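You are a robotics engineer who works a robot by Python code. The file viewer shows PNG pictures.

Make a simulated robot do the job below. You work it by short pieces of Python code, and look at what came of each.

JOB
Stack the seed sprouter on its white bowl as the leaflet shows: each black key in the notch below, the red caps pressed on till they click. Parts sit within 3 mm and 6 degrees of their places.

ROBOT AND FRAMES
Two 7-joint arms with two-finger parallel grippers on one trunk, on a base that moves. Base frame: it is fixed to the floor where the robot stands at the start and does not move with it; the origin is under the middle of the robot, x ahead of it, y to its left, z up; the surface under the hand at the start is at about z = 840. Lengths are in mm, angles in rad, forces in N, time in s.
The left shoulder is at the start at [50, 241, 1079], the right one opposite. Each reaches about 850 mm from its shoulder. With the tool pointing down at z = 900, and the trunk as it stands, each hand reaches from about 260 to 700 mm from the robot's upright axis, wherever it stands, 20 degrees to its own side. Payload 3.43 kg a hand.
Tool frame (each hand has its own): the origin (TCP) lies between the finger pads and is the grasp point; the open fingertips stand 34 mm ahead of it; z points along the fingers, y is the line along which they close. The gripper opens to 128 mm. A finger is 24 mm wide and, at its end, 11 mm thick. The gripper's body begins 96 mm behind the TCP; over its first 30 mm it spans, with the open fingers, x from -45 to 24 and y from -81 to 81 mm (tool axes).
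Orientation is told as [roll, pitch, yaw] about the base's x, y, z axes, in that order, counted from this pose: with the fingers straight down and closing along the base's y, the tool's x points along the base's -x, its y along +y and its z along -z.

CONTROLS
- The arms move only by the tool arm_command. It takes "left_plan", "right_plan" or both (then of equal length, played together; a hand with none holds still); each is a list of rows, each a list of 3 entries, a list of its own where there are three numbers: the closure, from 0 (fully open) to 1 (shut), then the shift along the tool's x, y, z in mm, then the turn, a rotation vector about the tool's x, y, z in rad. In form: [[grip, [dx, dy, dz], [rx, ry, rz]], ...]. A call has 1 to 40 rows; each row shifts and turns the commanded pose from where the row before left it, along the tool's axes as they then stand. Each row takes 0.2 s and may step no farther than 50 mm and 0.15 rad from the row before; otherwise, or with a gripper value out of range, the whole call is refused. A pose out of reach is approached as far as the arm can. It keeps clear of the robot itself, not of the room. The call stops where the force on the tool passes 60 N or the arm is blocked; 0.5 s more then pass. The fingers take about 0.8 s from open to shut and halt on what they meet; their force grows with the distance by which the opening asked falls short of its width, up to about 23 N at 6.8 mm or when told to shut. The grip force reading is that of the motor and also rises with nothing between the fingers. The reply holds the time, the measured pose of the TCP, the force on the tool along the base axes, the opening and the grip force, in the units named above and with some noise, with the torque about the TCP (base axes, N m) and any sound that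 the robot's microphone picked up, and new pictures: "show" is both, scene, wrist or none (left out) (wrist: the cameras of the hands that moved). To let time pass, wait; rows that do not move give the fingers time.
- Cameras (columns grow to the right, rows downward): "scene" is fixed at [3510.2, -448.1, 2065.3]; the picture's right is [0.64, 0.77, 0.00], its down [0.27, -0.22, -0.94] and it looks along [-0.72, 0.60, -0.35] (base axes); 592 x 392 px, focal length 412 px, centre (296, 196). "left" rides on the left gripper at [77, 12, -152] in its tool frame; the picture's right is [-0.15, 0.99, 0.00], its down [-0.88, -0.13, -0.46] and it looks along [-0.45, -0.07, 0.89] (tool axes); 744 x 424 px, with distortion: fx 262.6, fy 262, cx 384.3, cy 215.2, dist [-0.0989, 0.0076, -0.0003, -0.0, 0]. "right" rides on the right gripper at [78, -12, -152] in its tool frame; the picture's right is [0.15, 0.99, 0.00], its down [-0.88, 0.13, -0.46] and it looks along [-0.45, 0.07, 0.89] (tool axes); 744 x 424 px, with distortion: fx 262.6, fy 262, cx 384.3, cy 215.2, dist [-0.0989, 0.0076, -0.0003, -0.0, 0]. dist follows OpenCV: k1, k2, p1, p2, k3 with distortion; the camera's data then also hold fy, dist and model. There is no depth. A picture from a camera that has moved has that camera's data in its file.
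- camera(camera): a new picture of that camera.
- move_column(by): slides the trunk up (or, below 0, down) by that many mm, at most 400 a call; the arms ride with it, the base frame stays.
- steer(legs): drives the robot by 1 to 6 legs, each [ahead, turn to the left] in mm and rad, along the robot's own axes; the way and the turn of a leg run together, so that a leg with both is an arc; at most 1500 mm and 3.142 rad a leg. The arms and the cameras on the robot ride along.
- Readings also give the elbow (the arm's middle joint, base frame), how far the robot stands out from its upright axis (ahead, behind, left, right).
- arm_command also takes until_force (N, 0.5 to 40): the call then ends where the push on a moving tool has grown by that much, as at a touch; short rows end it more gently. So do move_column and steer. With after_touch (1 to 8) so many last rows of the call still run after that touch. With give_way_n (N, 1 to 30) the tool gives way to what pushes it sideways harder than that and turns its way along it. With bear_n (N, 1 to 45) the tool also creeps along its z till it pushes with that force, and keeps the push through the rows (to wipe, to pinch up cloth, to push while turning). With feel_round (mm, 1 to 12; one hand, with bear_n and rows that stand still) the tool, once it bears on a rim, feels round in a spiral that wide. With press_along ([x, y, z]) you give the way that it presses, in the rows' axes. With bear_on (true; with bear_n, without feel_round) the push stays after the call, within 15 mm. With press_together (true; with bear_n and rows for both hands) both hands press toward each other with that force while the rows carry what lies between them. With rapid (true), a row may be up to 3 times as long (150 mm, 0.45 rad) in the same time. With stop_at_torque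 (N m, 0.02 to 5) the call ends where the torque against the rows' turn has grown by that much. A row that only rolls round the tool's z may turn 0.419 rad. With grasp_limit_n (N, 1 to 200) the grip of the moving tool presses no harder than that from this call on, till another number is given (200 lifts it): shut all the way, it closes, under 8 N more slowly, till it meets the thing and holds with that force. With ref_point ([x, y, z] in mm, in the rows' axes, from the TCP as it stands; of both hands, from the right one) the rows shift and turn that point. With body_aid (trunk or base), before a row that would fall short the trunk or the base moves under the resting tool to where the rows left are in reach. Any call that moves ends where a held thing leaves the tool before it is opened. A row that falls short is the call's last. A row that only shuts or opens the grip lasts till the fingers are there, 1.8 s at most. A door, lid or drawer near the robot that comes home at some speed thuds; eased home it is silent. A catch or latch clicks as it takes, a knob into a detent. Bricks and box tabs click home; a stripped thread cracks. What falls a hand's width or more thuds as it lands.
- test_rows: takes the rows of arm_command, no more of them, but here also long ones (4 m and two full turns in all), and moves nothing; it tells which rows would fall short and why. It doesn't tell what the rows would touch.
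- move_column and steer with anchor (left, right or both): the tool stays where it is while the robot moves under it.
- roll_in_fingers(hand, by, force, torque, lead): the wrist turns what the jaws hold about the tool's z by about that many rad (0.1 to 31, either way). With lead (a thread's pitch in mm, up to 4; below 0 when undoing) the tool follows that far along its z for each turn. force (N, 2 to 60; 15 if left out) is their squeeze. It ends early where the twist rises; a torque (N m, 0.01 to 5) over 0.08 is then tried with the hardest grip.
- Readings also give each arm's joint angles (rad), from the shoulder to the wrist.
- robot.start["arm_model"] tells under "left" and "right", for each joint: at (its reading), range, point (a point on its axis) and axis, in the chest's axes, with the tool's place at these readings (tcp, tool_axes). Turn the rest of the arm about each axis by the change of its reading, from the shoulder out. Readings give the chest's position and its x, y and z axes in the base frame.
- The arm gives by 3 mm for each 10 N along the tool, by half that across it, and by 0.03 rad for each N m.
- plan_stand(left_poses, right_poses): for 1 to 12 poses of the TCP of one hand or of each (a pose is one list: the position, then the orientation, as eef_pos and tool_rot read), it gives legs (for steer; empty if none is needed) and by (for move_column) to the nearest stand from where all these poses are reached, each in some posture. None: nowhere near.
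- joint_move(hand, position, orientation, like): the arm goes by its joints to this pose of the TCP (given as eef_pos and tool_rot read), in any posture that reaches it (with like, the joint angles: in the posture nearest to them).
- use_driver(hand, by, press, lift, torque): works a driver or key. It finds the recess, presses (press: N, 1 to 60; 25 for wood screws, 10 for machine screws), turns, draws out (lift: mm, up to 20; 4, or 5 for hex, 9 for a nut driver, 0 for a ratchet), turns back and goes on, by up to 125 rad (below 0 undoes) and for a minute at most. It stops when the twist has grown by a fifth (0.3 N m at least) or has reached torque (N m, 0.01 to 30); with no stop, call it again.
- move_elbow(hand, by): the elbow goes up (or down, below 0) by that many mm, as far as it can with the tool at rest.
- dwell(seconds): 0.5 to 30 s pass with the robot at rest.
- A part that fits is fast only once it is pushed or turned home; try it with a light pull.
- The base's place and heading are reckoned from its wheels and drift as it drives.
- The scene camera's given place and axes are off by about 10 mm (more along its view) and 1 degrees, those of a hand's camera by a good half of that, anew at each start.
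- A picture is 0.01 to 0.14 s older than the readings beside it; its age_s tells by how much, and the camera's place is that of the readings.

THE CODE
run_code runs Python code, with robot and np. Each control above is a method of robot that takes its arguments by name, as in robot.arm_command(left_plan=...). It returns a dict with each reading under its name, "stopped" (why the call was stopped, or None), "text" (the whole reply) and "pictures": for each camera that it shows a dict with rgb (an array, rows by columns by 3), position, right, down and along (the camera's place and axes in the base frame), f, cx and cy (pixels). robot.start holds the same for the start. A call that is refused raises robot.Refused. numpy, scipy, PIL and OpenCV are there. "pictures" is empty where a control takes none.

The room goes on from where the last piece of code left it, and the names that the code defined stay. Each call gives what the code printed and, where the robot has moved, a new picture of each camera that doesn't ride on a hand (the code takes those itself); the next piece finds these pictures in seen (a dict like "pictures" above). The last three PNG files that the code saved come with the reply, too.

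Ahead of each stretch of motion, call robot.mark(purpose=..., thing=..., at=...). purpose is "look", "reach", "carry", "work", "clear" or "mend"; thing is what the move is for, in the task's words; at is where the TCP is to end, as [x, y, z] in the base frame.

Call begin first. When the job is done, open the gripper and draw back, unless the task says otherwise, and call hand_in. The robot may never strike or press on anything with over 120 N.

Request:
begin()

```text
The code runs in /workdir/runs/start0.
t: 0.0
left_eef_pos: [304.4, 390.1, 1102.2]
left_tool_rot: [-0.002, -0.002, 0.001]
left_wrist_force: [-0.2, -0.4, 0.2]
left_wrist_torque: [0.0, -0.04, 0.03]
left_width: 128.0
left_grip_force: 0.1
left_joint angles: [0.211, 2.192, 0.246, 1.88, 2.314, -1.777, 0.403]
left_elbow: [26.0, 493.7, 1264.9]
right_eef_pos: [368.5, 52.0, 1100.0]
right_tool_rot: [0.001, 0.0, 0.0]
right_wrist_force: [-1.0, 0.5, 0.6]
right_wrist_torque: [0.03, -0.03, -0.02]
right_width: 128.0
right_grip_force: 0.0
right_joint angles: [2.033, 0.002, -1.281, 1.333, -1.159, 1.934, -1.663]
right_elbow: [325.6, -221.1, 1219.4]
trunk travel left (down, up): [-250.0, 151.0]
robot x, y, heading: [0.3, 1.5, -0.002]
stands out: [414.0, 280.0, 563.0, 296.0]
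chest position: [0.1, 0.1, 1077.6]
chest axes: [[1.0, 0.0, 0.0], [0.0, 1.0, 0.0], [0.0, 0.0, 1.0]]
at 0 s; pictures: scene
```

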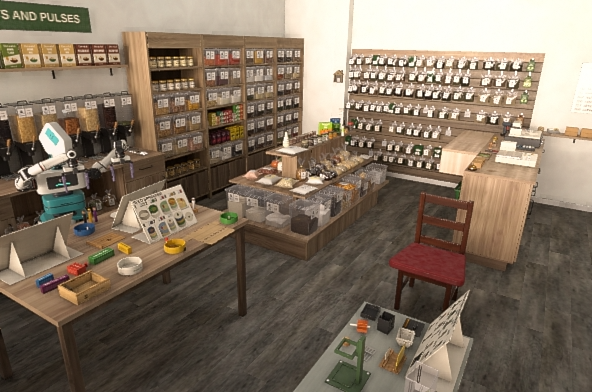

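```python
from PIL import Image
import cv2
print(robot.start.keys())
print(robot.start['pictures'].keys())
pics={}
for c in ['scene','left','right']:
    r=robot.camera(camera=c)
    p=r['pictures'][c]
    pics[c]=p
    print(c,{k:v for k,v in p.items() if k!='rgb'})
    im=Image.fromarray(p['rgb'])
    im=im.resize((im.width*2,im.height*2),Image.LANCZOS)
    im.save(f'{c}.png')
print(robot.start['arm_model'])
```

```text
dict_keys(['stopped', 'text', 't', 'left_eef_pos', 'left_tool_rot', 'left_wrist_force', 'left_wrist_torque', 'left_width', 'left_grip_force', 'left_joint angles', 'left_elbow', 'right_eef_pos', 'right_tool_rot', 'right_wrist_force', 'right_wrist_torque', 'right_width', 'right_grip_force', 'right_joint angles', 'right_elbow', 'trunk travel left (down, up)', 'robot x, y, heading', 'stands out', 'chest position', 'chest axes', 'pictures', 'arm_model'])
dict_keys(['scene', 'right', 'left'])
scene {'position': array([3510.2, -448.1, 2065.3]), 'right': array([0.6382, 0.7698, 0.    ]), 'down': array([ 0.2658, -0.2203, -0.9385]), 'along': array([-0.7225,  0.599 , -0.3452]), 'f': 411.8, 'cx': 296.0, 'cy': 196.0, 'age_s': 0.079}
left {'position': array([ 226.8,  401. , 1254.8]), 'right': array([ 1.442e-01,  9.895e-01, -6.000e-04]), 'down': array([ 0.8805, -0.1281,  0.4563]), 'along': array([ 0.4514, -0.0663, -0.8899]), 'f': 262.6, 'cx': 384.3, 'cy': 215.2, 'fy': 262.0, 'dist': array([-0.0989,  0.0076, -0.0003, -0.    ,  0.    ]), 'model': 'radial', 'age_s': 0.088}
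right {'position': array([ 291. ,   40.4, 1251.2]), 'right': array([-0.1463,  0.9892, -0.0013]), 'down': array([0.881 , 0.1309, 0.4547]), 'along': array([ 0.4499,  0.0655, -0.8907]), 'f': 262.6, 'cx': 384.3, 'cy': 215.2, 'fy': 262.0, 'dist': array([-0.0989,  0.0076, -0.0003, -0.    ,  0.    ]), 'model': 'radial', 'age_s': 0.102}
{'left': {'at': [0.21101, 2.19144, 0.24644, 1.87972, 2.31378, -1.77657, 0.40265], 'range': [[-1.15192, 2.96706], [-0.40143, 2.56563], [-2.56563, 2.56563], [0.03491, 2.51327], [-2.86234, 2.86234], [-2.00713, 2.00713], [-3.00197, 3.00197]], 'point': [[50.0, 176.8, 0.0], [50.0, 241.2, 0.0], [38.7, 316.8, 52.9], [30.4, 490.5, 184.2], [120.1, 468.4, 217.2], [303.8, 390.4, 259.1], [303.9, 390.4, 204.1]], 'axis': [[0.0, -1.0, 0.0], [0.9778, 0.0, 0.2094], [0.1218, -0.8135, -0.5686], [0.4037, 0.564, -0.7204], [-0.9008, 0.3824, -0.2054], [-0.3907, -0.9205, -0.0006], [-0.0012, -0.0001, 1.0]], 'slides': [False, False, False, False, False, False, False], 'tcp': [304.1, 390.4, 23.1], 'tool_axes': [[-1.0, -0.0013, -0.0012], [-0.0013, 1.0, 0.0001], [0.0012, 0.0001, -1.0]]}, 'right': {'at': [2.03418, 0.00157, -1.28055, 1.33378, -1.15925, 1.93295, -1.66417], 'range': [[-1.15192, 2.96706], [-0.40143, 2.56563], [-2.56563, 2.56563], [0.03491, 2.51327], [-2.86234, 2.86234], [-2.00713, 2.00713], [-3.00197, 3.00197]], 'point': [[50.0, -176.7, 0.0], [50.0, -241.1, 0.0], [133.2, -241.3, 41.6], [324.8, -222.5, 143.7], [351.1, -137.6, 185.2], [368.9, 52.3, 257.5], [368.9, 52.3, 202.5]], 'axis': [[0.0, -1.0, 0.0], [0.4469, 0.0, -0.8946], [0.8946, -0.0016, 0.4469], [-0.4287, -0.2861, 0.857], [0.0871, 0.931, 0.3544], [-0.9957, 0.0932, -0.0001], [0.0001, 0.0, -1.0]], 'slides': [False, False, False, False, False, False, False], 'tcp': [368.9, 52.3, 21.5], 'tool_axes': [[-1.0, 0.0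, -0.0001], [0.0, 1.0, 0.0], [0.0001, 0.0, -1.0]]}}
at 0 s; pictures: scene.png, left.png, right.png
```

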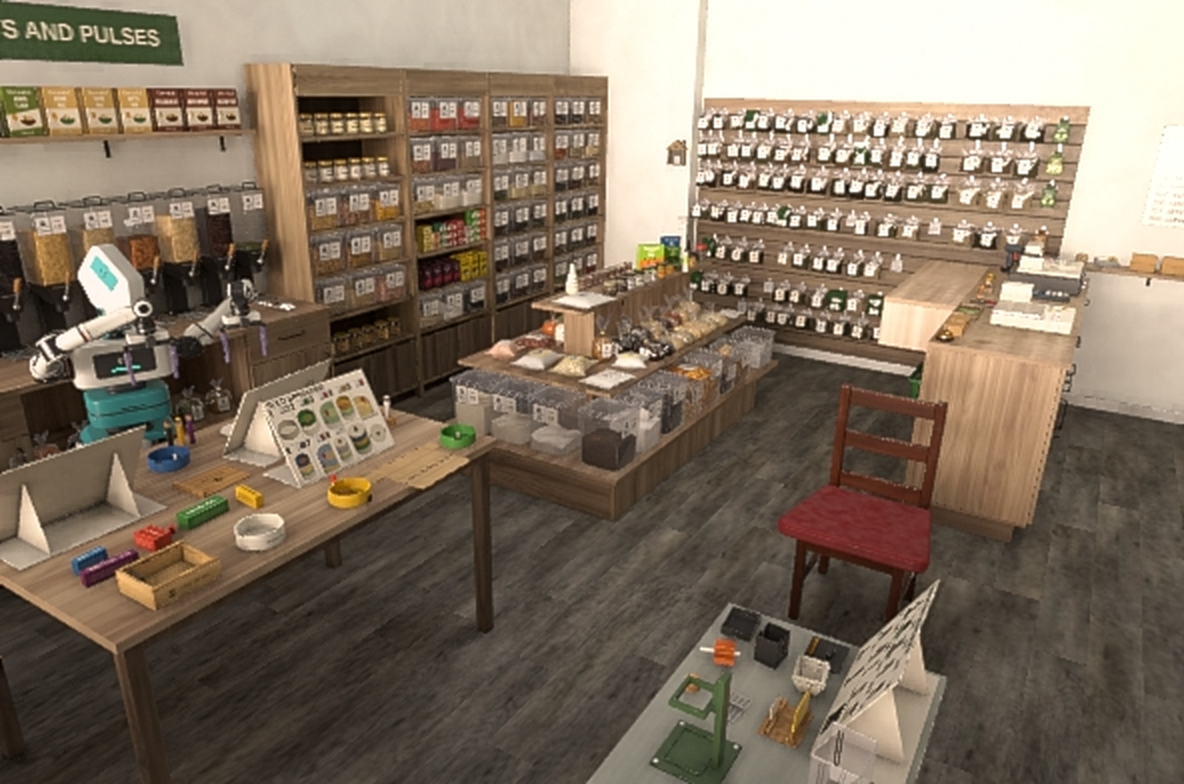

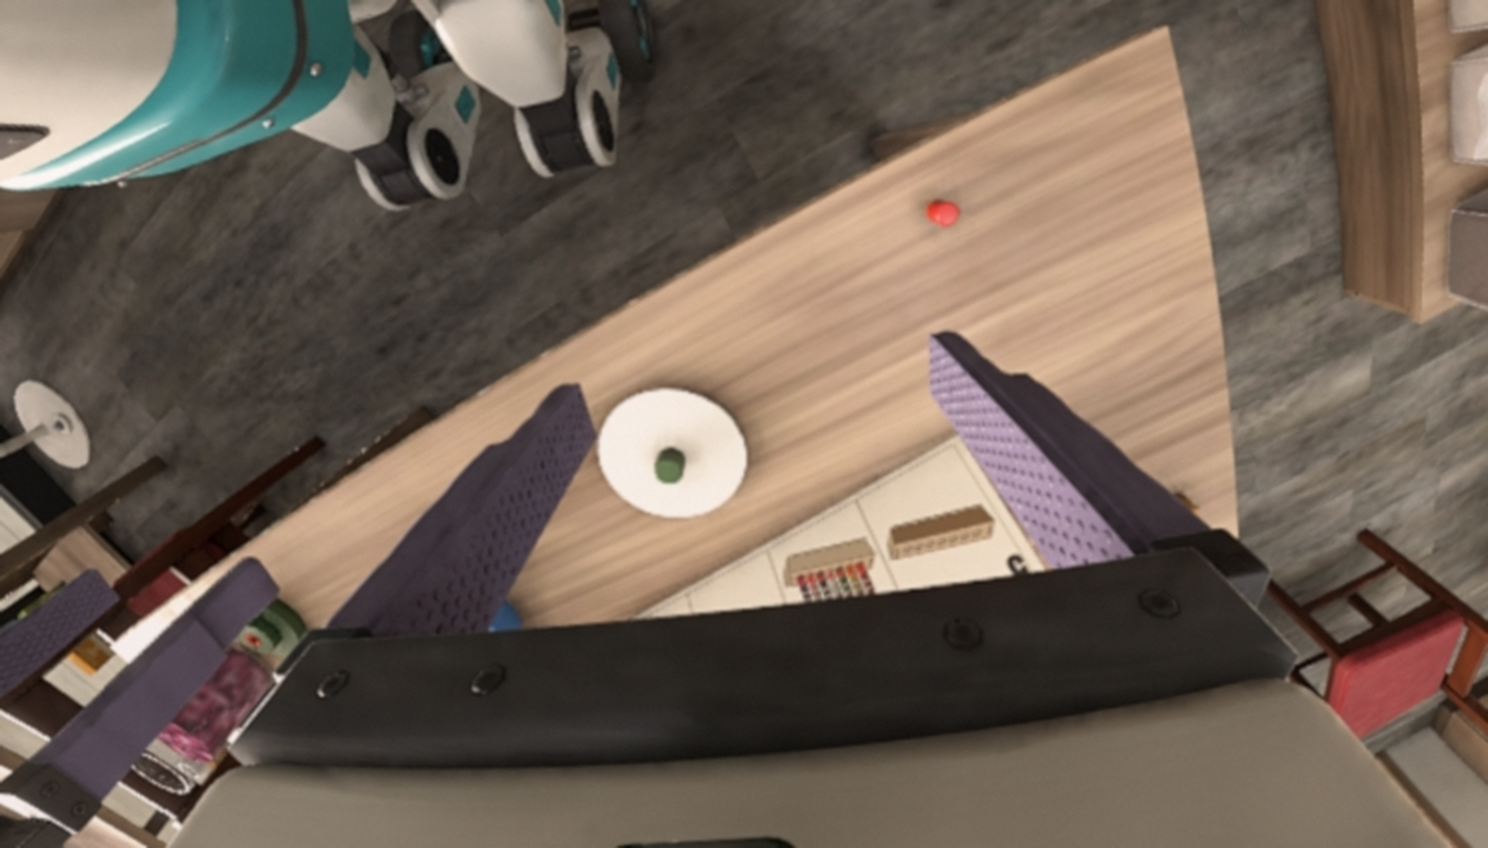

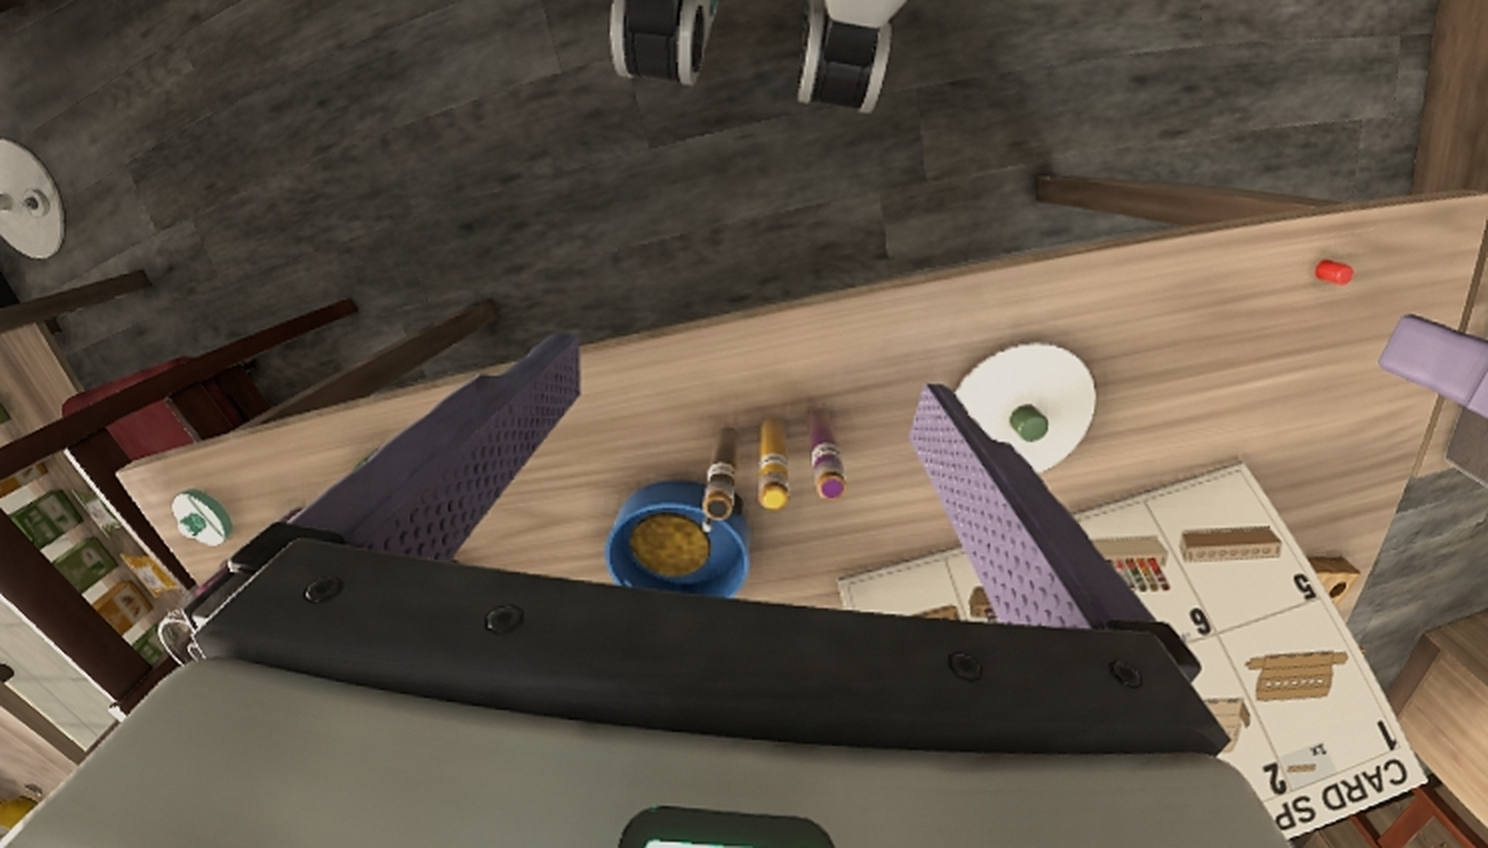

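```python
acc=[]
for i in range(12):
    acc.append(robot.camera(camera='scene')['pictures']['scene']['rgb'].astype(float))
S=np.mean(acc,0).astype(np.uint8)
def crop(a,box,s,name):
    im=Image.fromarray(a).crop(box)
    im=im.resize((im.width*s,im.height*s),Image.BICUBIC); im.save(name)
crop(S,(0,150,260,330),6,'a.png')
crop(S,(110,170,250,270),11,'b.png')
```

```text
at 0 s; pictures: a.png, b.png
```

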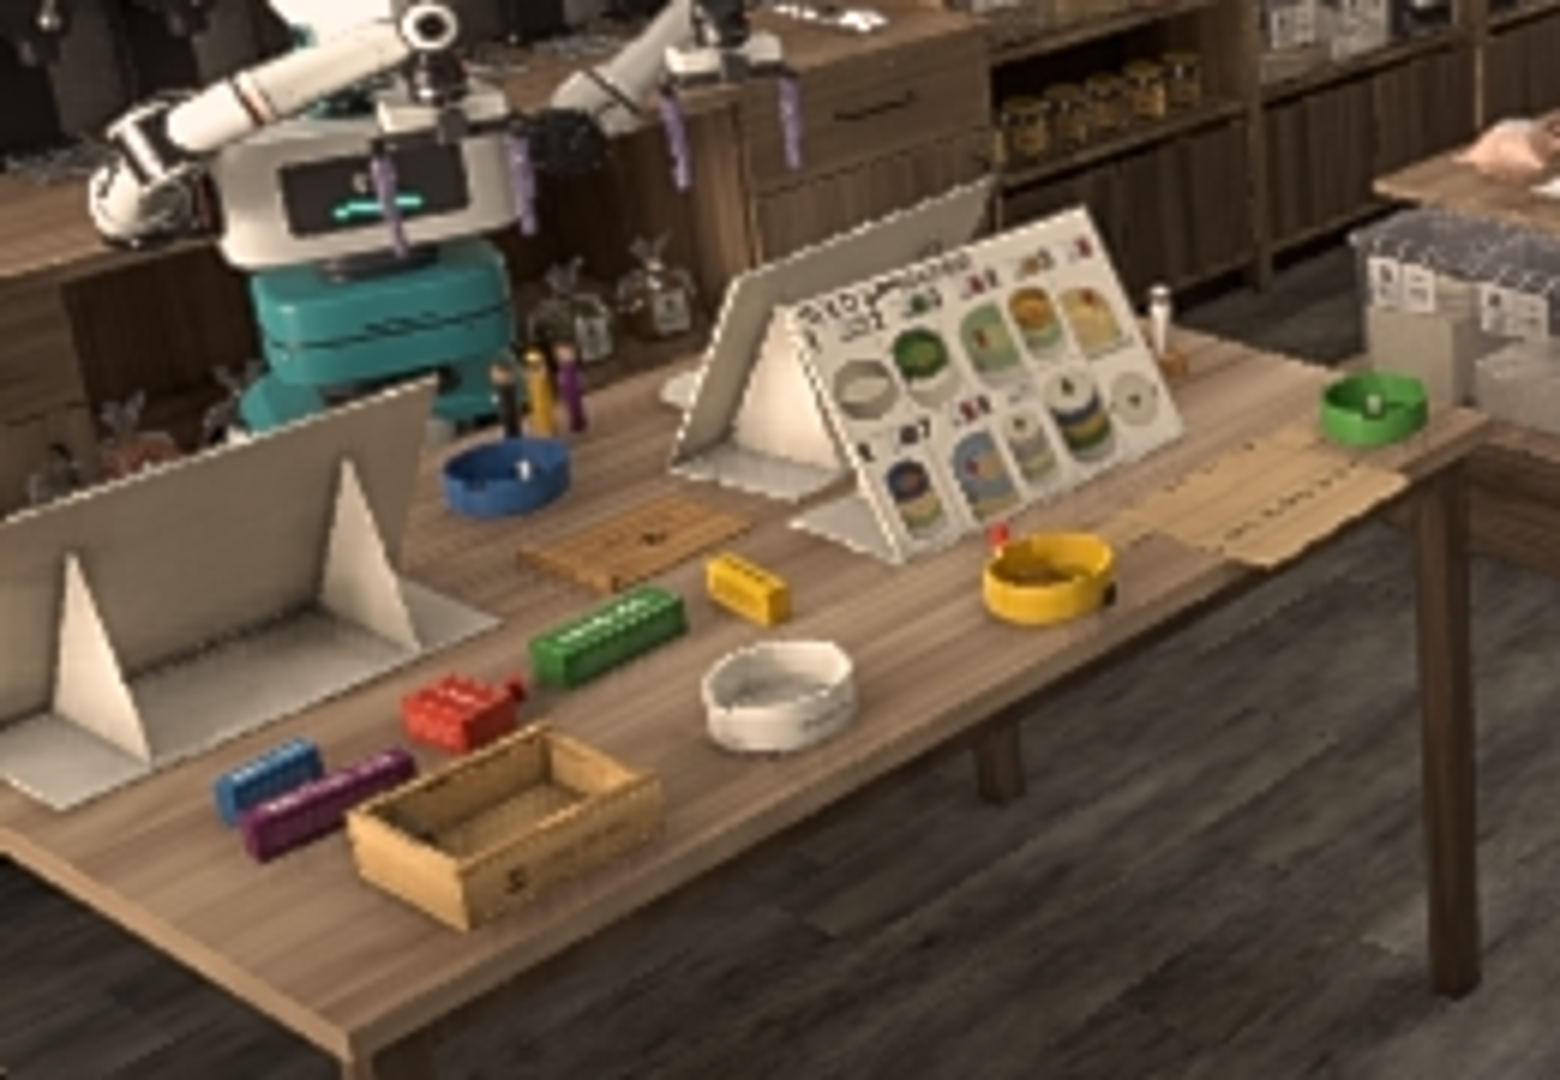

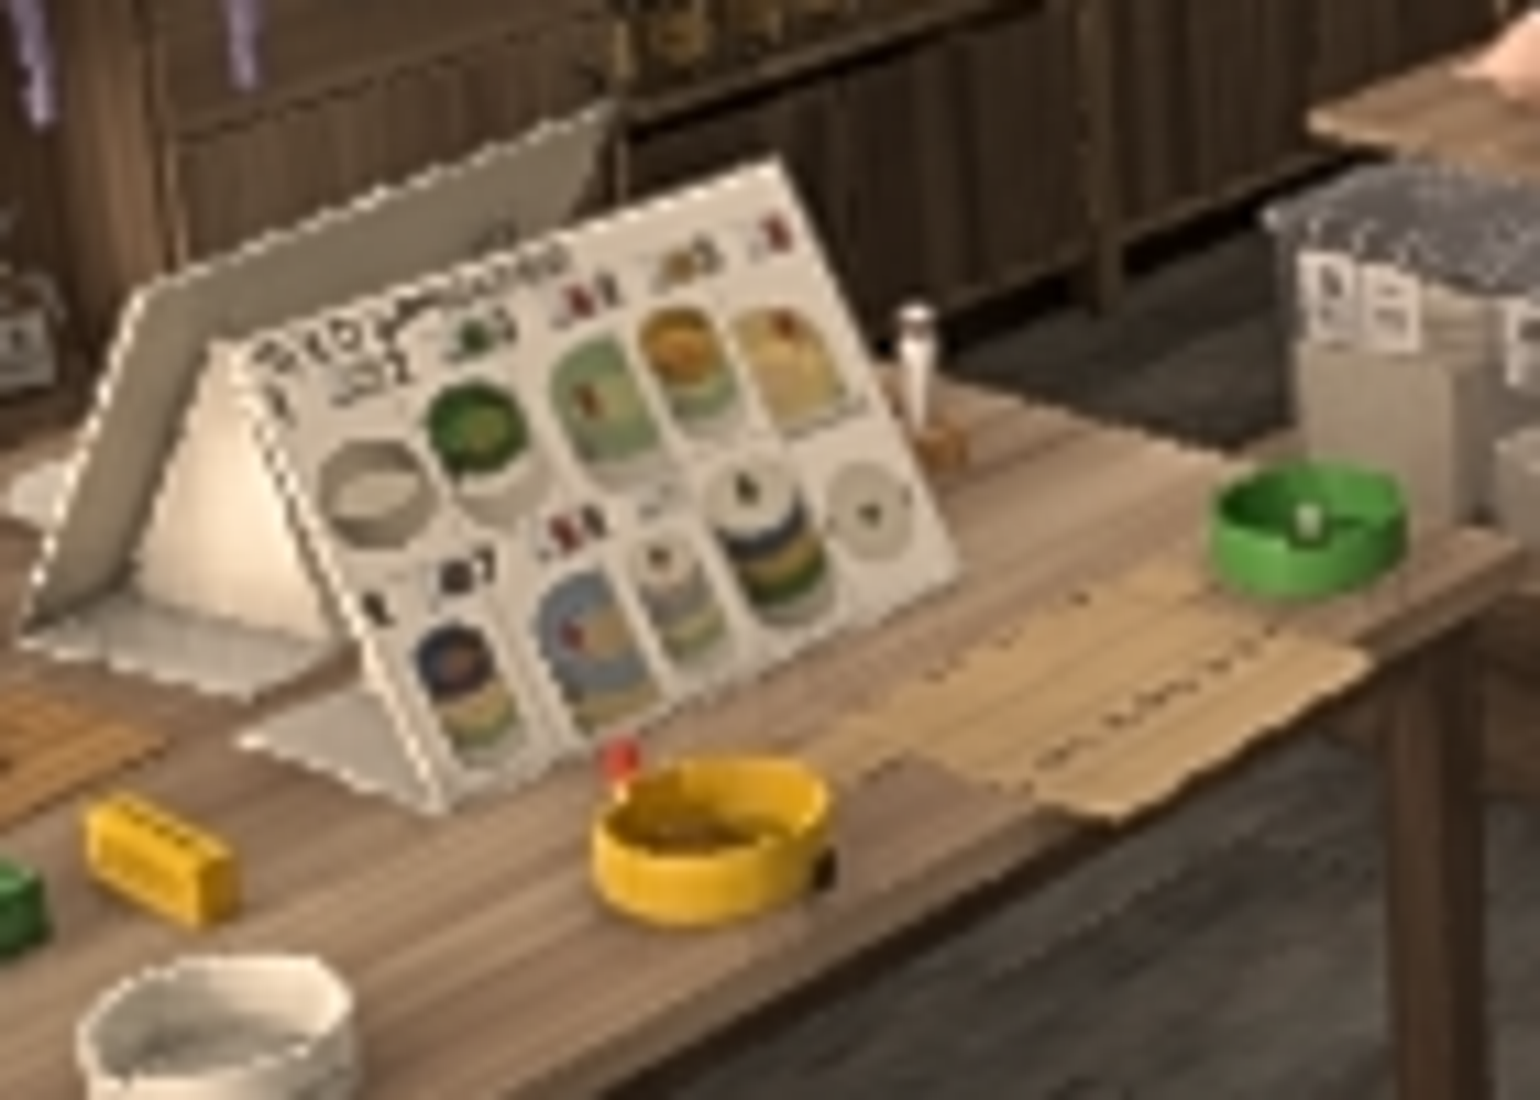

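```python
from scipy.spatial.transform import Rotation as Rot
def ray(p,u,v):
    if 'dist' in p:
        K=np.array([[p['f'],0,p['cx']],[0,p['fy'],p['cy']],[0,0,1]])
        xd=(u-p['cx'])/p['f']; yd=(v-p['cy'])/p['fy']
        k1,k2,p1,p2,k3=p['dist']
        x,y=xd,yd
        for i in range(60):
            r2=x*x+y*y; k=1+k1*r2+k2*r2*r2+k3*r2**3
            x=(xd-(2*p1*x*y+p2*(r2+2*x*x)))/k; y=(yd-(p1*(r2+2*y*y)+2*p2*x*y))/k
    else:
        x=(u-p['cx'])/p['f']; y=(v-p['cy'])/p['f']
    d=x*np.array(p['right'])+y*np.array(p['down'])+np.array(p['along'])
    return d/np.linalg.norm(d)
def hit(p,u,v,z):
    d=ray(p,u,v); o=np.array(p['position']); return o+d*(z-o[2])/d[2]
def proj(p,X):
    X=np.atleast_2d(np.array(X,float))-p['position']
    z=X@p['along']; x=X@p['right']/z; y=X@p['down']/z
    if 'dist' in p:
        k1,k2,p1,p2,k3=p['dist']; r2=x*x+y*y; k=1+k1*r2+k2*r2*r2+k3*r2**3
        xd=x*k+2*p1*x*y+p2*(r2+2*x*x); yd=y*k+p1*(r2+2*y*y)+2*p2*x*y
        return np.stack([xd*p['f']+p['cx'],yd*p['fy']+p['cy']],1)
    return np.stack([x*p['f']+p['cx'],y*p['f']+p['cy']],1)
np.set_printoptions(precision=1,suppress=True)
sc=pics['scene']
for n,(u,v,z) in dict(bowl=(778,712,850),yellow=(1048,592,850),green=(1372,418,850),blue=(505,490,850),cap1=(998,540,855),cap2=(515,690,855),c_near=(350,1040,840),c_right=(1490,415,840),c_left=(0,820,840),leafL=(897,562,840),leafR=(1183,435,840),leafTL=(790,312,1020),leafTR=(1085,205,1020),back=(792,525,840),card1=(670,470,840),card2=(805,500,840),o1=(498,622,840),o2=(62,808,840),tube=(1168,365,840),lid=(680,390,845)).items():
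    print(n,hit(sc,u/6,150+v/6,z))
for c,l in dict(left=dict(cap=(943,212,850),lid=(672,452,845),corner=(1168,27,840),e1=(600,320,840),e2=(1236,520,840),card=(958,437,840)),right=dict(cap=(1333,272,850),lid=(1026,408,845),blue=(678,545,875),corner=(120,468,840),card=(1243,462,840),card2=(838,580,840),t1=(722,435,840),t2=(770,425,840),t3=(820,418,840))).items():
    for n,(u,v,z) in l.items(): print(c,n,hit(pics[c],u/2,v/2,z))
for n,(u,v) in dict(legR=(243,314),legB=(166,282),chair1=(397,308),chair2=(447,316),isl1=(307,259),isl2=(243,240),isl3=(382,205),cnt=(512,268)).items():
    print(n,hit(sc,u,v,0))
```

```text
bowl [1289.5  144.8  850. ]
yellow [1220.4  450.5  850. ]
green [1039.1  953.9  850. ]
blue [581.5  76.  850. ]
cap1 [1078.5  456.8  855. ]
cap2 [1092.6  -40.5  855. ]
c_near [1565.1 -281.1  840. ]
c_right [1104.5 1083.5  840. ]
c_left [1017.3 -454.4  840. ]
leafL [1029.6  360.9  840. ]
leafR [916.5 760.5 840. ]
leafTL [ 675.2  392.5 1020. ]
leafTR [ 525.6  833.1 1020. ]
back [863.7 304.8 840. ]
card1 [622.2 245.5 840. ]
card2 [807.2 339.3 840. ]
o1 [899.9 -11.1 840. ]
o2 [1029.5 -408.8  840. ]
tube [697.6 850.4 840. ]
lid [390.1 328.9 845. ]
left cap [272.6 522.9 850. ]
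left lid [443.8 281.4 845. ]
left corner [161.  694.8 840. ]
left e1 [317.6 249.2 840. ]
left e2 [617.9 853.8 840. ]
left card [468.5 538.7 840. ]
right cap [273.5 522.3 850. ]
right lid [441.6 288.6 845. ]
right blue [609.8   3.4 875. ]
right corner [ 655.3 -652.5  840. ]
right card [464.4 544.7 840. ]
right card2 [661.5 167.8 840. ]
right t1 [509.3  30.6 840. ]
right t2 [493.3  71.1 840. ]
right t3 [480.1 113.1 840. ]
legR [1060.3 1020.9    0. ]
legB [196.  734.8   0. ]
chair1 [1812.1 2055.5    0. ]
chair2 [2138.1 2279.5    0. ]
isl1 [ 701.2 2027.4    0. ]
isl2 [ -88.6 1760.5    0. ]
isl3 [ 215.5 3815.4    0. ]
cnt [2126.2 3462.2    0. ]
at 0 s; pictures: none, as the robot has not moved
```

```python
import time
def shot(c,n=6):
    acc=[];ps=[]
    for i in range(n):
        p=robot.camera(camera=c)['pictures'][c]; acc.append(p['rgb'].astype(float)); ps.append(p)
    q=dict(p); q['rgb']=np.clip(np.mean(acc,0),0,255).astype(np.uint8)
    for k in ['position','right','down','along']: q[k]=np.mean([np.array(x[k],float) for x in ps],0)
    return q
def topview(p,cx,cy,z,half,res,name=None,grid=None,ang=0,hy=None):
    # image up = direction ang (default +x), image left = ang+90deg
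    hy=hy or half
    n=int(2*half/res); m=int(2*hy/res)
    a=half-(np.arange(n)+.5)*res; b=hy-(np.arange(m)+.5)*res
    A,B=np.meshgrid(a,b,indexing='ij')
    X=cx+A*np.cos(ang)-B*np.sin(ang); Y=cy+A*np.sin(ang)+B*np.cos(ang)
    P=np.stack([X.ravel(),Y.ravel(),np.full(X.size,z)],1)
    uv=proj(p,P); d=(P-p['position']); zz=d@p['along']
    bad=(zz<=0)|(np.linalg.norm(d,axis=1)>zz*2.6)
    uv[bad]=-10
    out=cv2.remap(p['rgb'],uv[:,0].reshape(n,m).astype(np.float32)-.5,uv[:,1].reshape(n,m).astype(np.float32)-.5,cv2.INTER_CUBIC)
    out=np.ascontiguousarray(out)
    if grid:
        for g in np.arange(-int(half//grid),int(half//grid)+1)*grid:
            i=int((half-g)/res); o=out.copy(); cv2.line(o,(0,i),(m,i),(0,255,255),1); out=cv2.addWeighted(o,.4,out,.6,0); cv2.putText(out,f'{g:.0f}',(2,i-2),0,.4,(255,255,0),1)
        for g in np.arange(-int(hy//grid),int(hy//grid)+1)*grid:
            j=int((hy-g)/res); o=out.copy(); cv2.line(o,(j,0),(j,n),(0,255,255),1); out=cv2.addWeighted(o,.4,out,.6,0); cv2.putText(out,f'{g:.0f}',(j+2,12),0,.4,(255,255,0),1)
    if name: Image.fromarray(out).save(name)
    return out
L0=shot('left');R0=shot('right');S0=shot('scene',10)
TA=np.radians(20.1)
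a=topview(L0,0,0,0,2500,5,None,500,TA); b=topview(R0,0,0,0,2500,5,None,500,TA)
Image.fromarray(np.hstack([a,b])).save('a.png')
topview(S0,0,0,0,3200,5,'b.png',500,TA)
topview(S0,900*np.cos(TA),900*np.sin(TA),840,700,1.4,'c.png',100,TA,1000)
```

```text
at 0 s; pictures: a.png, b.png, c.png
```

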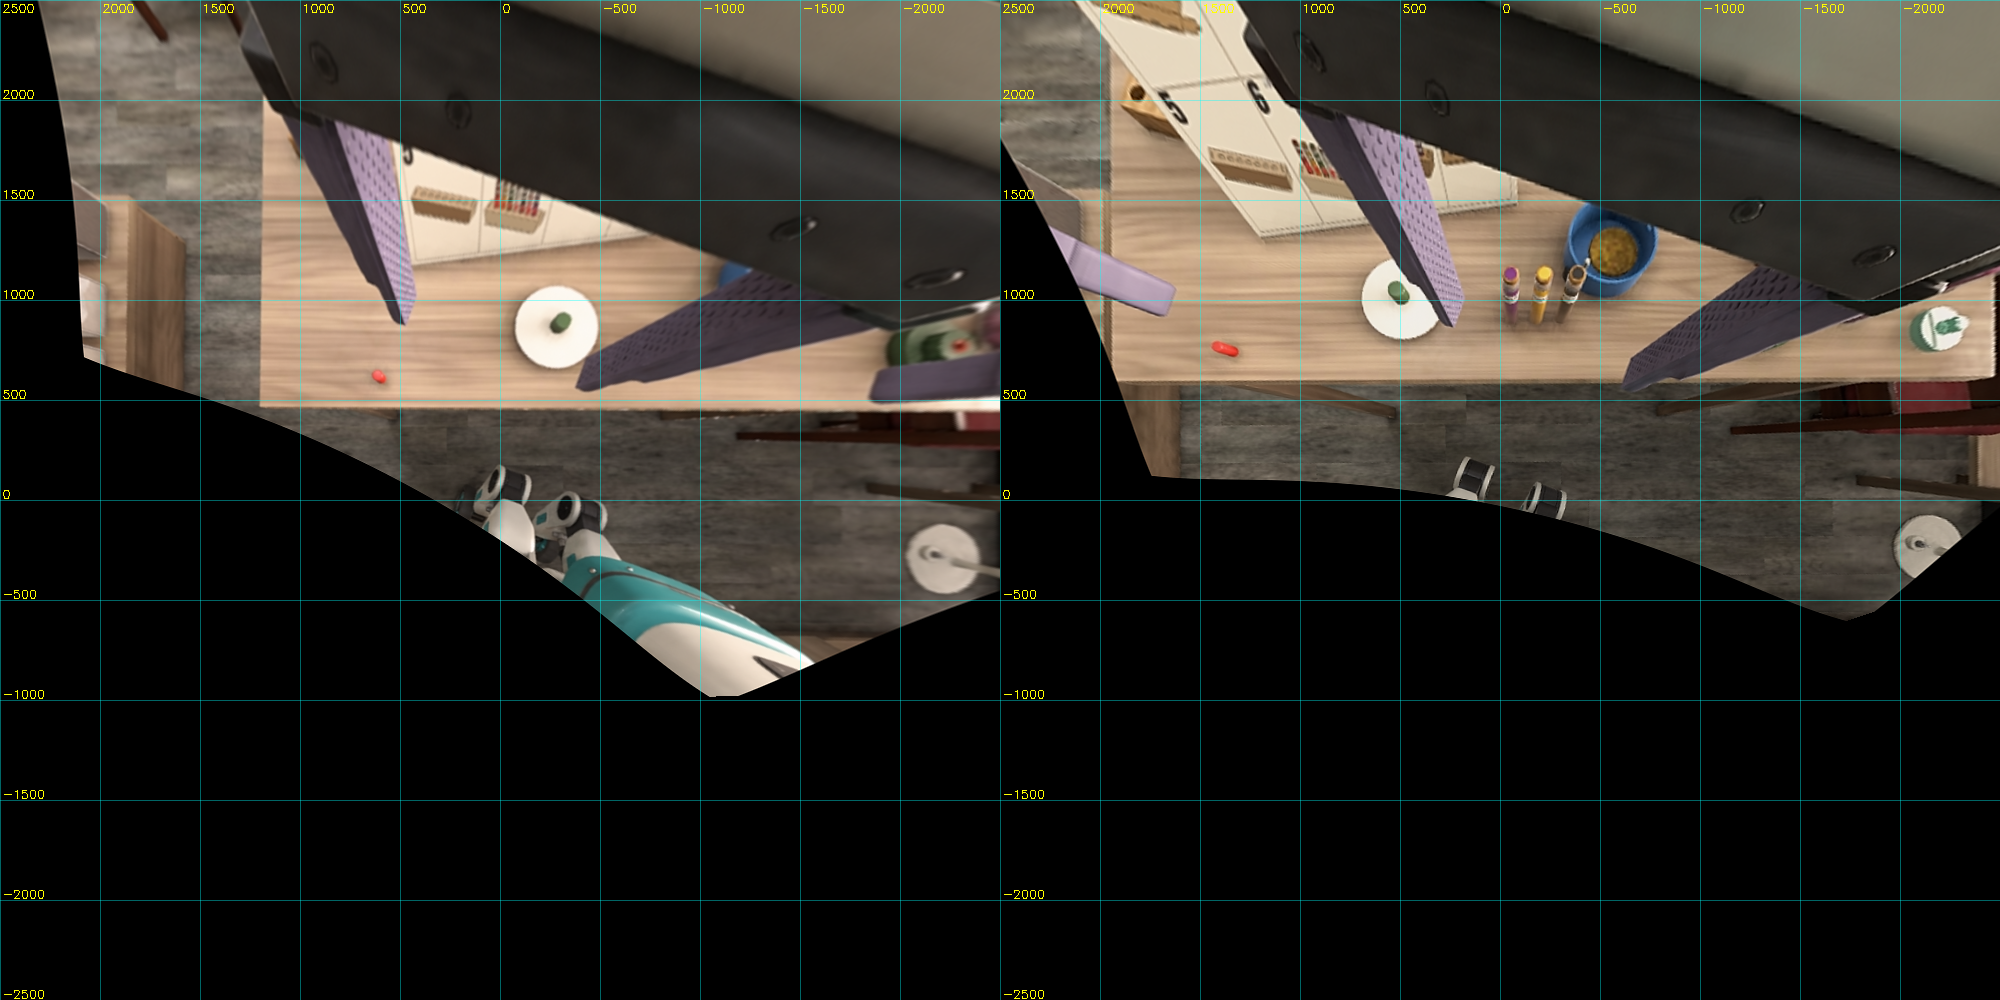

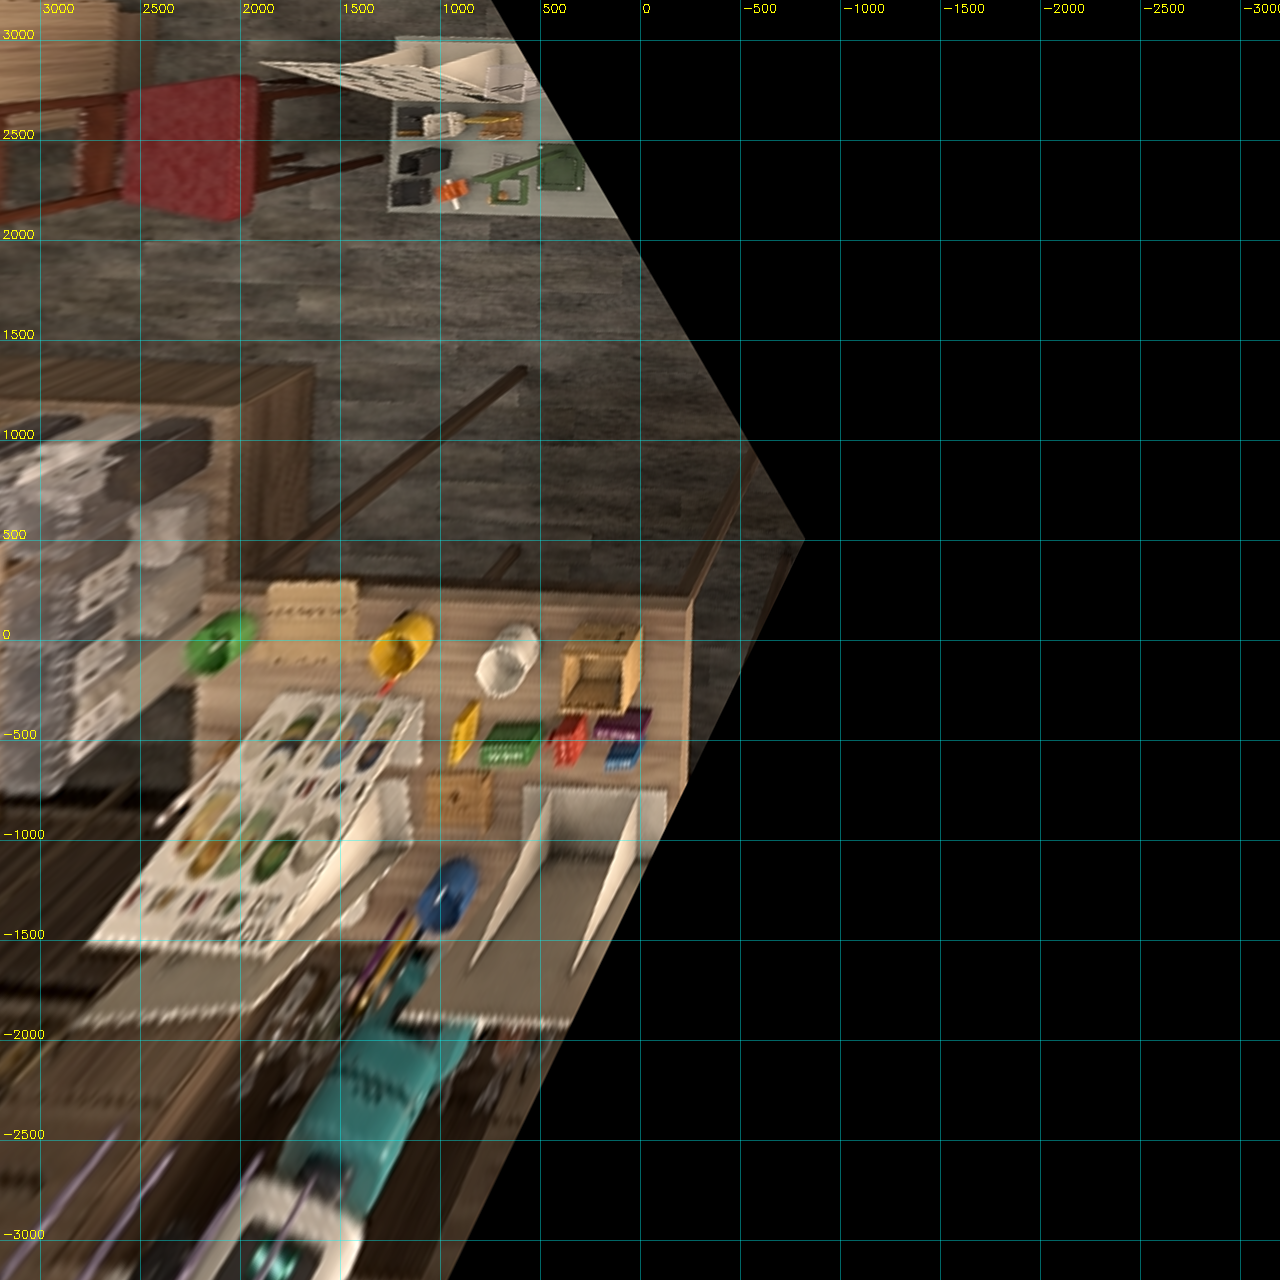

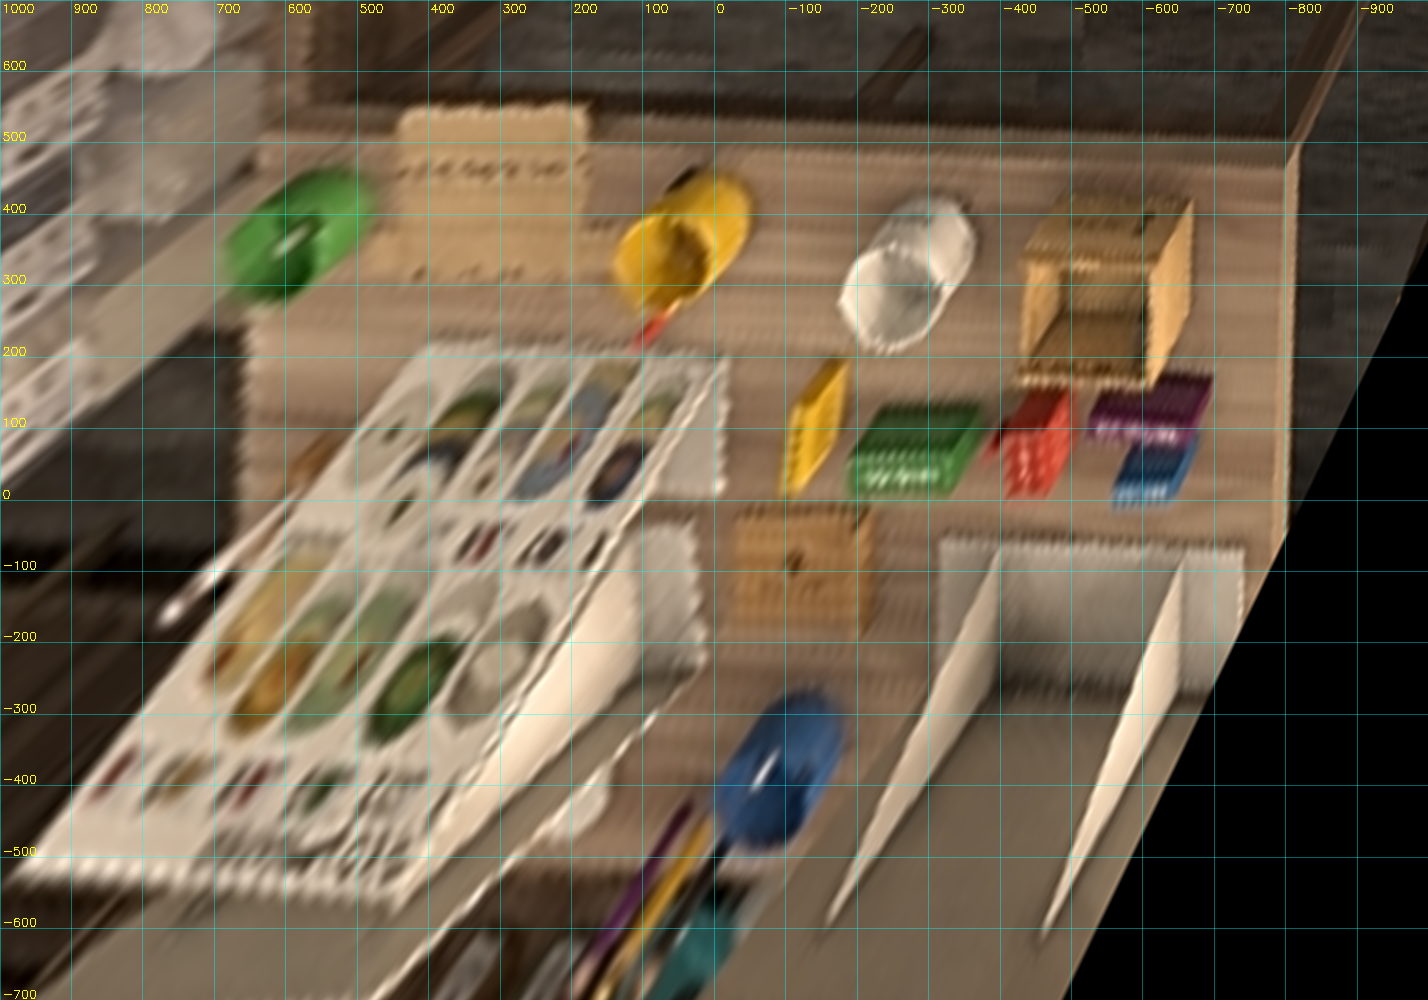

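```python
def zoom(p,X,half,s,name=None):
    u,v=proj(p,X)[0]; u=int(u);v=int(v)
    im=Image.fromarray(p['rgb']).crop((u-half,v-half,u+half,v+half)).resize((2*half*s,2*half*s),Image.BICUBIC)
    if name: im.save(name)
    print('origin',u-half,v-half,'scale',s)
    return np.array(im)
a=zoom(L0,[273,522,850],20,15); b=zoom(R0,[273,522,850],20,15); c=zoom(L0,[443,283,850],50,6)
Image.fromarray(np.hstack([a,b,c])).save('a.png')
zoom(R0,[580,20,870],70,9,'b.png');
```

```text
origin 450 86 scale 15
origin 646 115 scale 15
origin 286 176 scale 6
origin 279 188 scale 9
at 0 s; pictures: a.png, b.png
```

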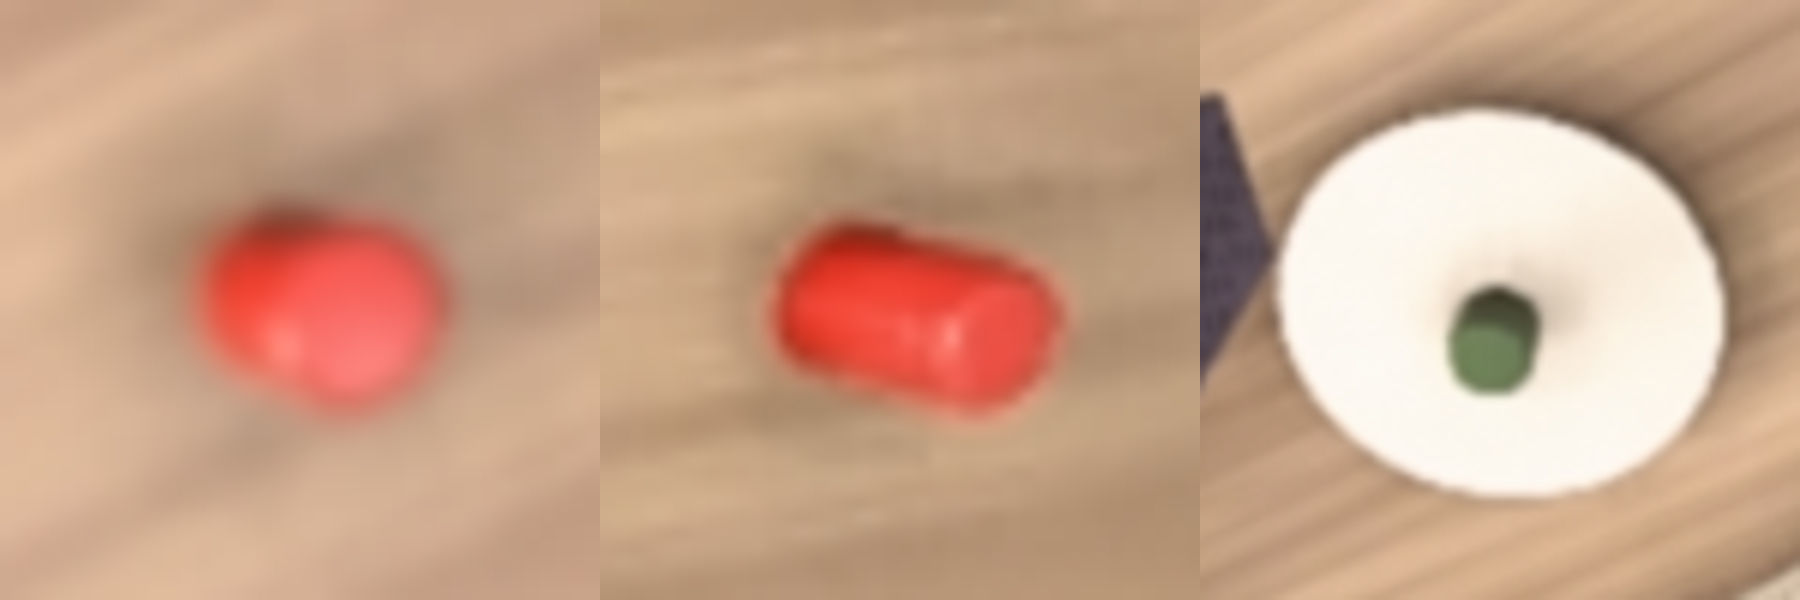

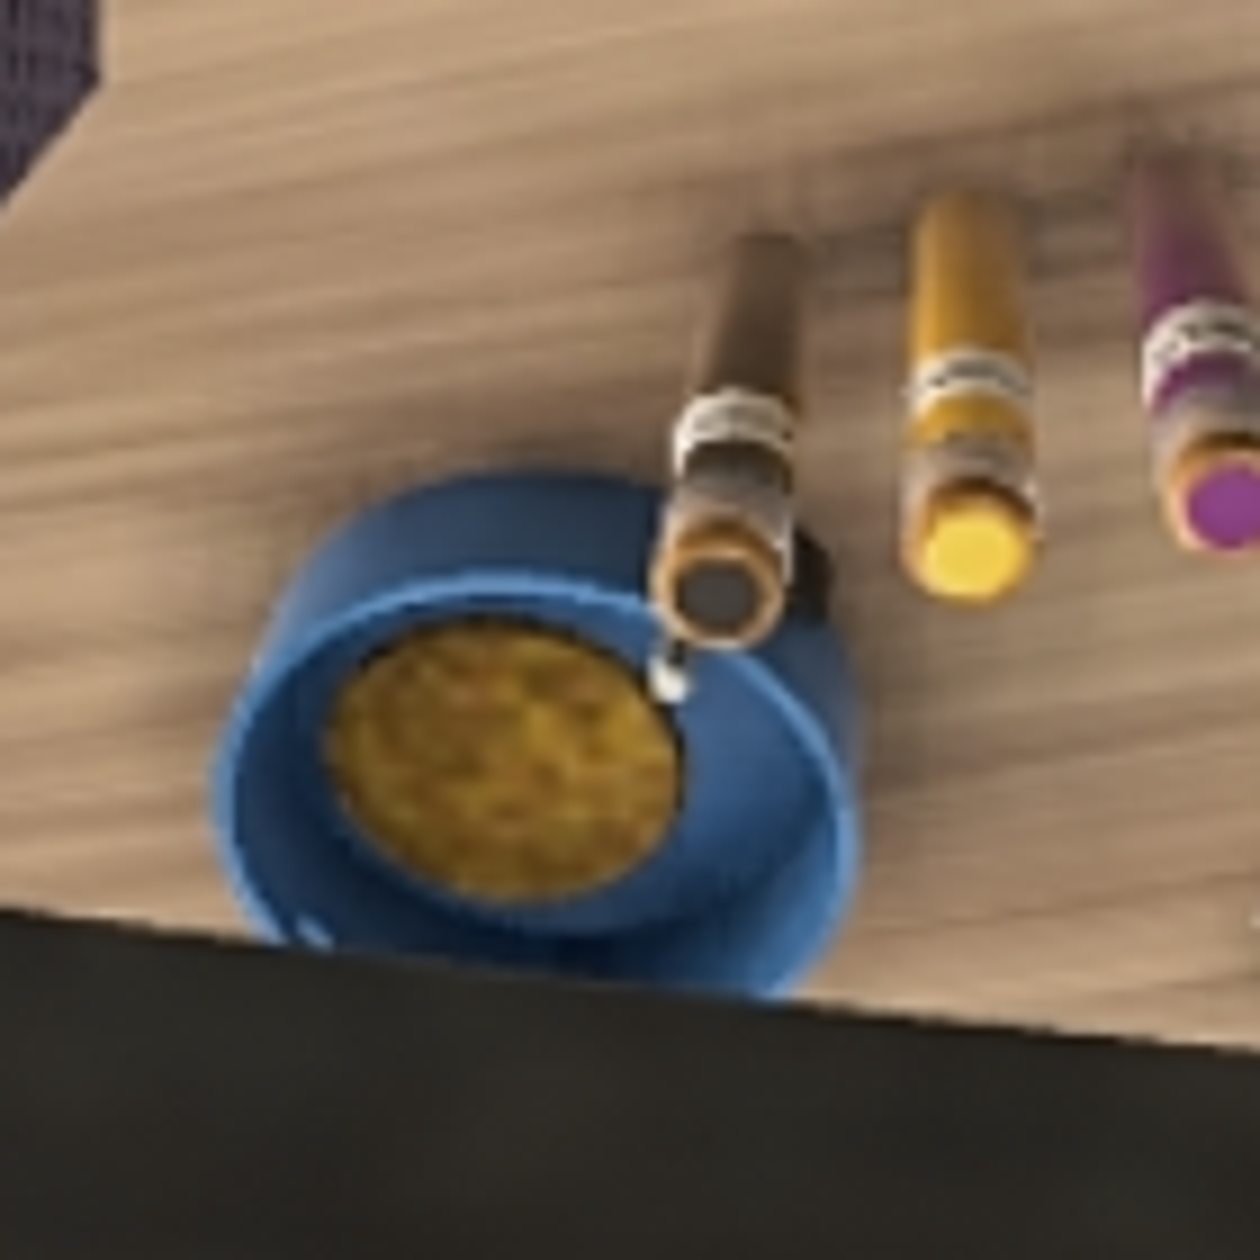

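```python
from scipy.optimize import least_squares
from scipy.ndimage import map_coordinates, gaussian_filter
from scipy.spatial import ConvexHull
from scipy.spatial.transform import Slerp
RD=np.diag([-1.,1,-1])
def Rrpy(rpy): return Rot.from_euler('xyz',rpy).as_matrix()@RD
def rpyR(R): return Rot.from_matrix(R@RD).as_euler('xyz')
def Ryaw(y): return Rrpy([0,0,y])
last=robot.start
def state(n=1):
    global last
    rs=[robot.camera(camera='scene') for i in range(n)]
    return rs
print(robot.camera(camera='left').keys())
def redness(rgb):
    a=rgb.astype(float); return (a[...,0]-a[...,1])/(a[...,0]+a[...,1]+1)
def subcontour(img,level,u,v,half):
    # subpixel contour (pixel centres at +0.5) of the blob round u,v
    x0=max(int(u)-half,0);y0=max(int(v)-half,0)
    sub=img[y0:int(v)+half,x0:int(u)+half].astype(np.float32); s=8
    big=cv2.resize(sub,None,fx=s,fy=s,interpolation=cv2.INTER_CUBIC)
    cs,_=cv2.findContours((big>level).astype(np.uint8),cv2.RETR_EXTERNAL,cv2.CHAIN_APPROX_NONE)
    c=max(cs,key=cv2.contourArea)[:,0,:].astype(float)
    return (c+.5)/s+[x0,y0]
def circ(c,r,z,n=72,a0=0,a1=2*np.pi):
    t=np.linspace(a0,a1,n,endpoint=False); return np.stack([c[0]+r*np.cos(t),c[1]+r*np.sin(t),np.full(n,z)],1)
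def hulldist(uv,pts):
    h=ConvexHull(uv); return (pts@h.equations[:,:2].T+h.equations[:,2]).max(1)
def capcont(p,X,half=25):
    u,v=proj(p,X)[0]; return subcontour(redness(p['rgb']),0.30,u,v,half)[::4]
for p in (L0,R0):
    c=capcont(p,[273,522,850])
    f=lambda x: hulldist(proj(p,np.vstack([circ(x,x[2],840),circ(x,x[2],840+x[3])])),c)
    s=least_squares(f,[273,522,9,25]); print(s.x,np.std(s.fun))
print(robot.test_rows(left_plan=[[0.5,[31,132,150],[0,0,0]],[0.5,[0,0,65],[0,0,0]]])['text'])
```

```text
dict_keys(['stopped', 'text', 'taken', 'pictures'])
[272.4 521.3   7.5  26.1] 0.17526233993937043
[273.5 521.9   8.3  22.5] 0.11307668564933888
every row is in reach
at 0 s; pictures: scene
```

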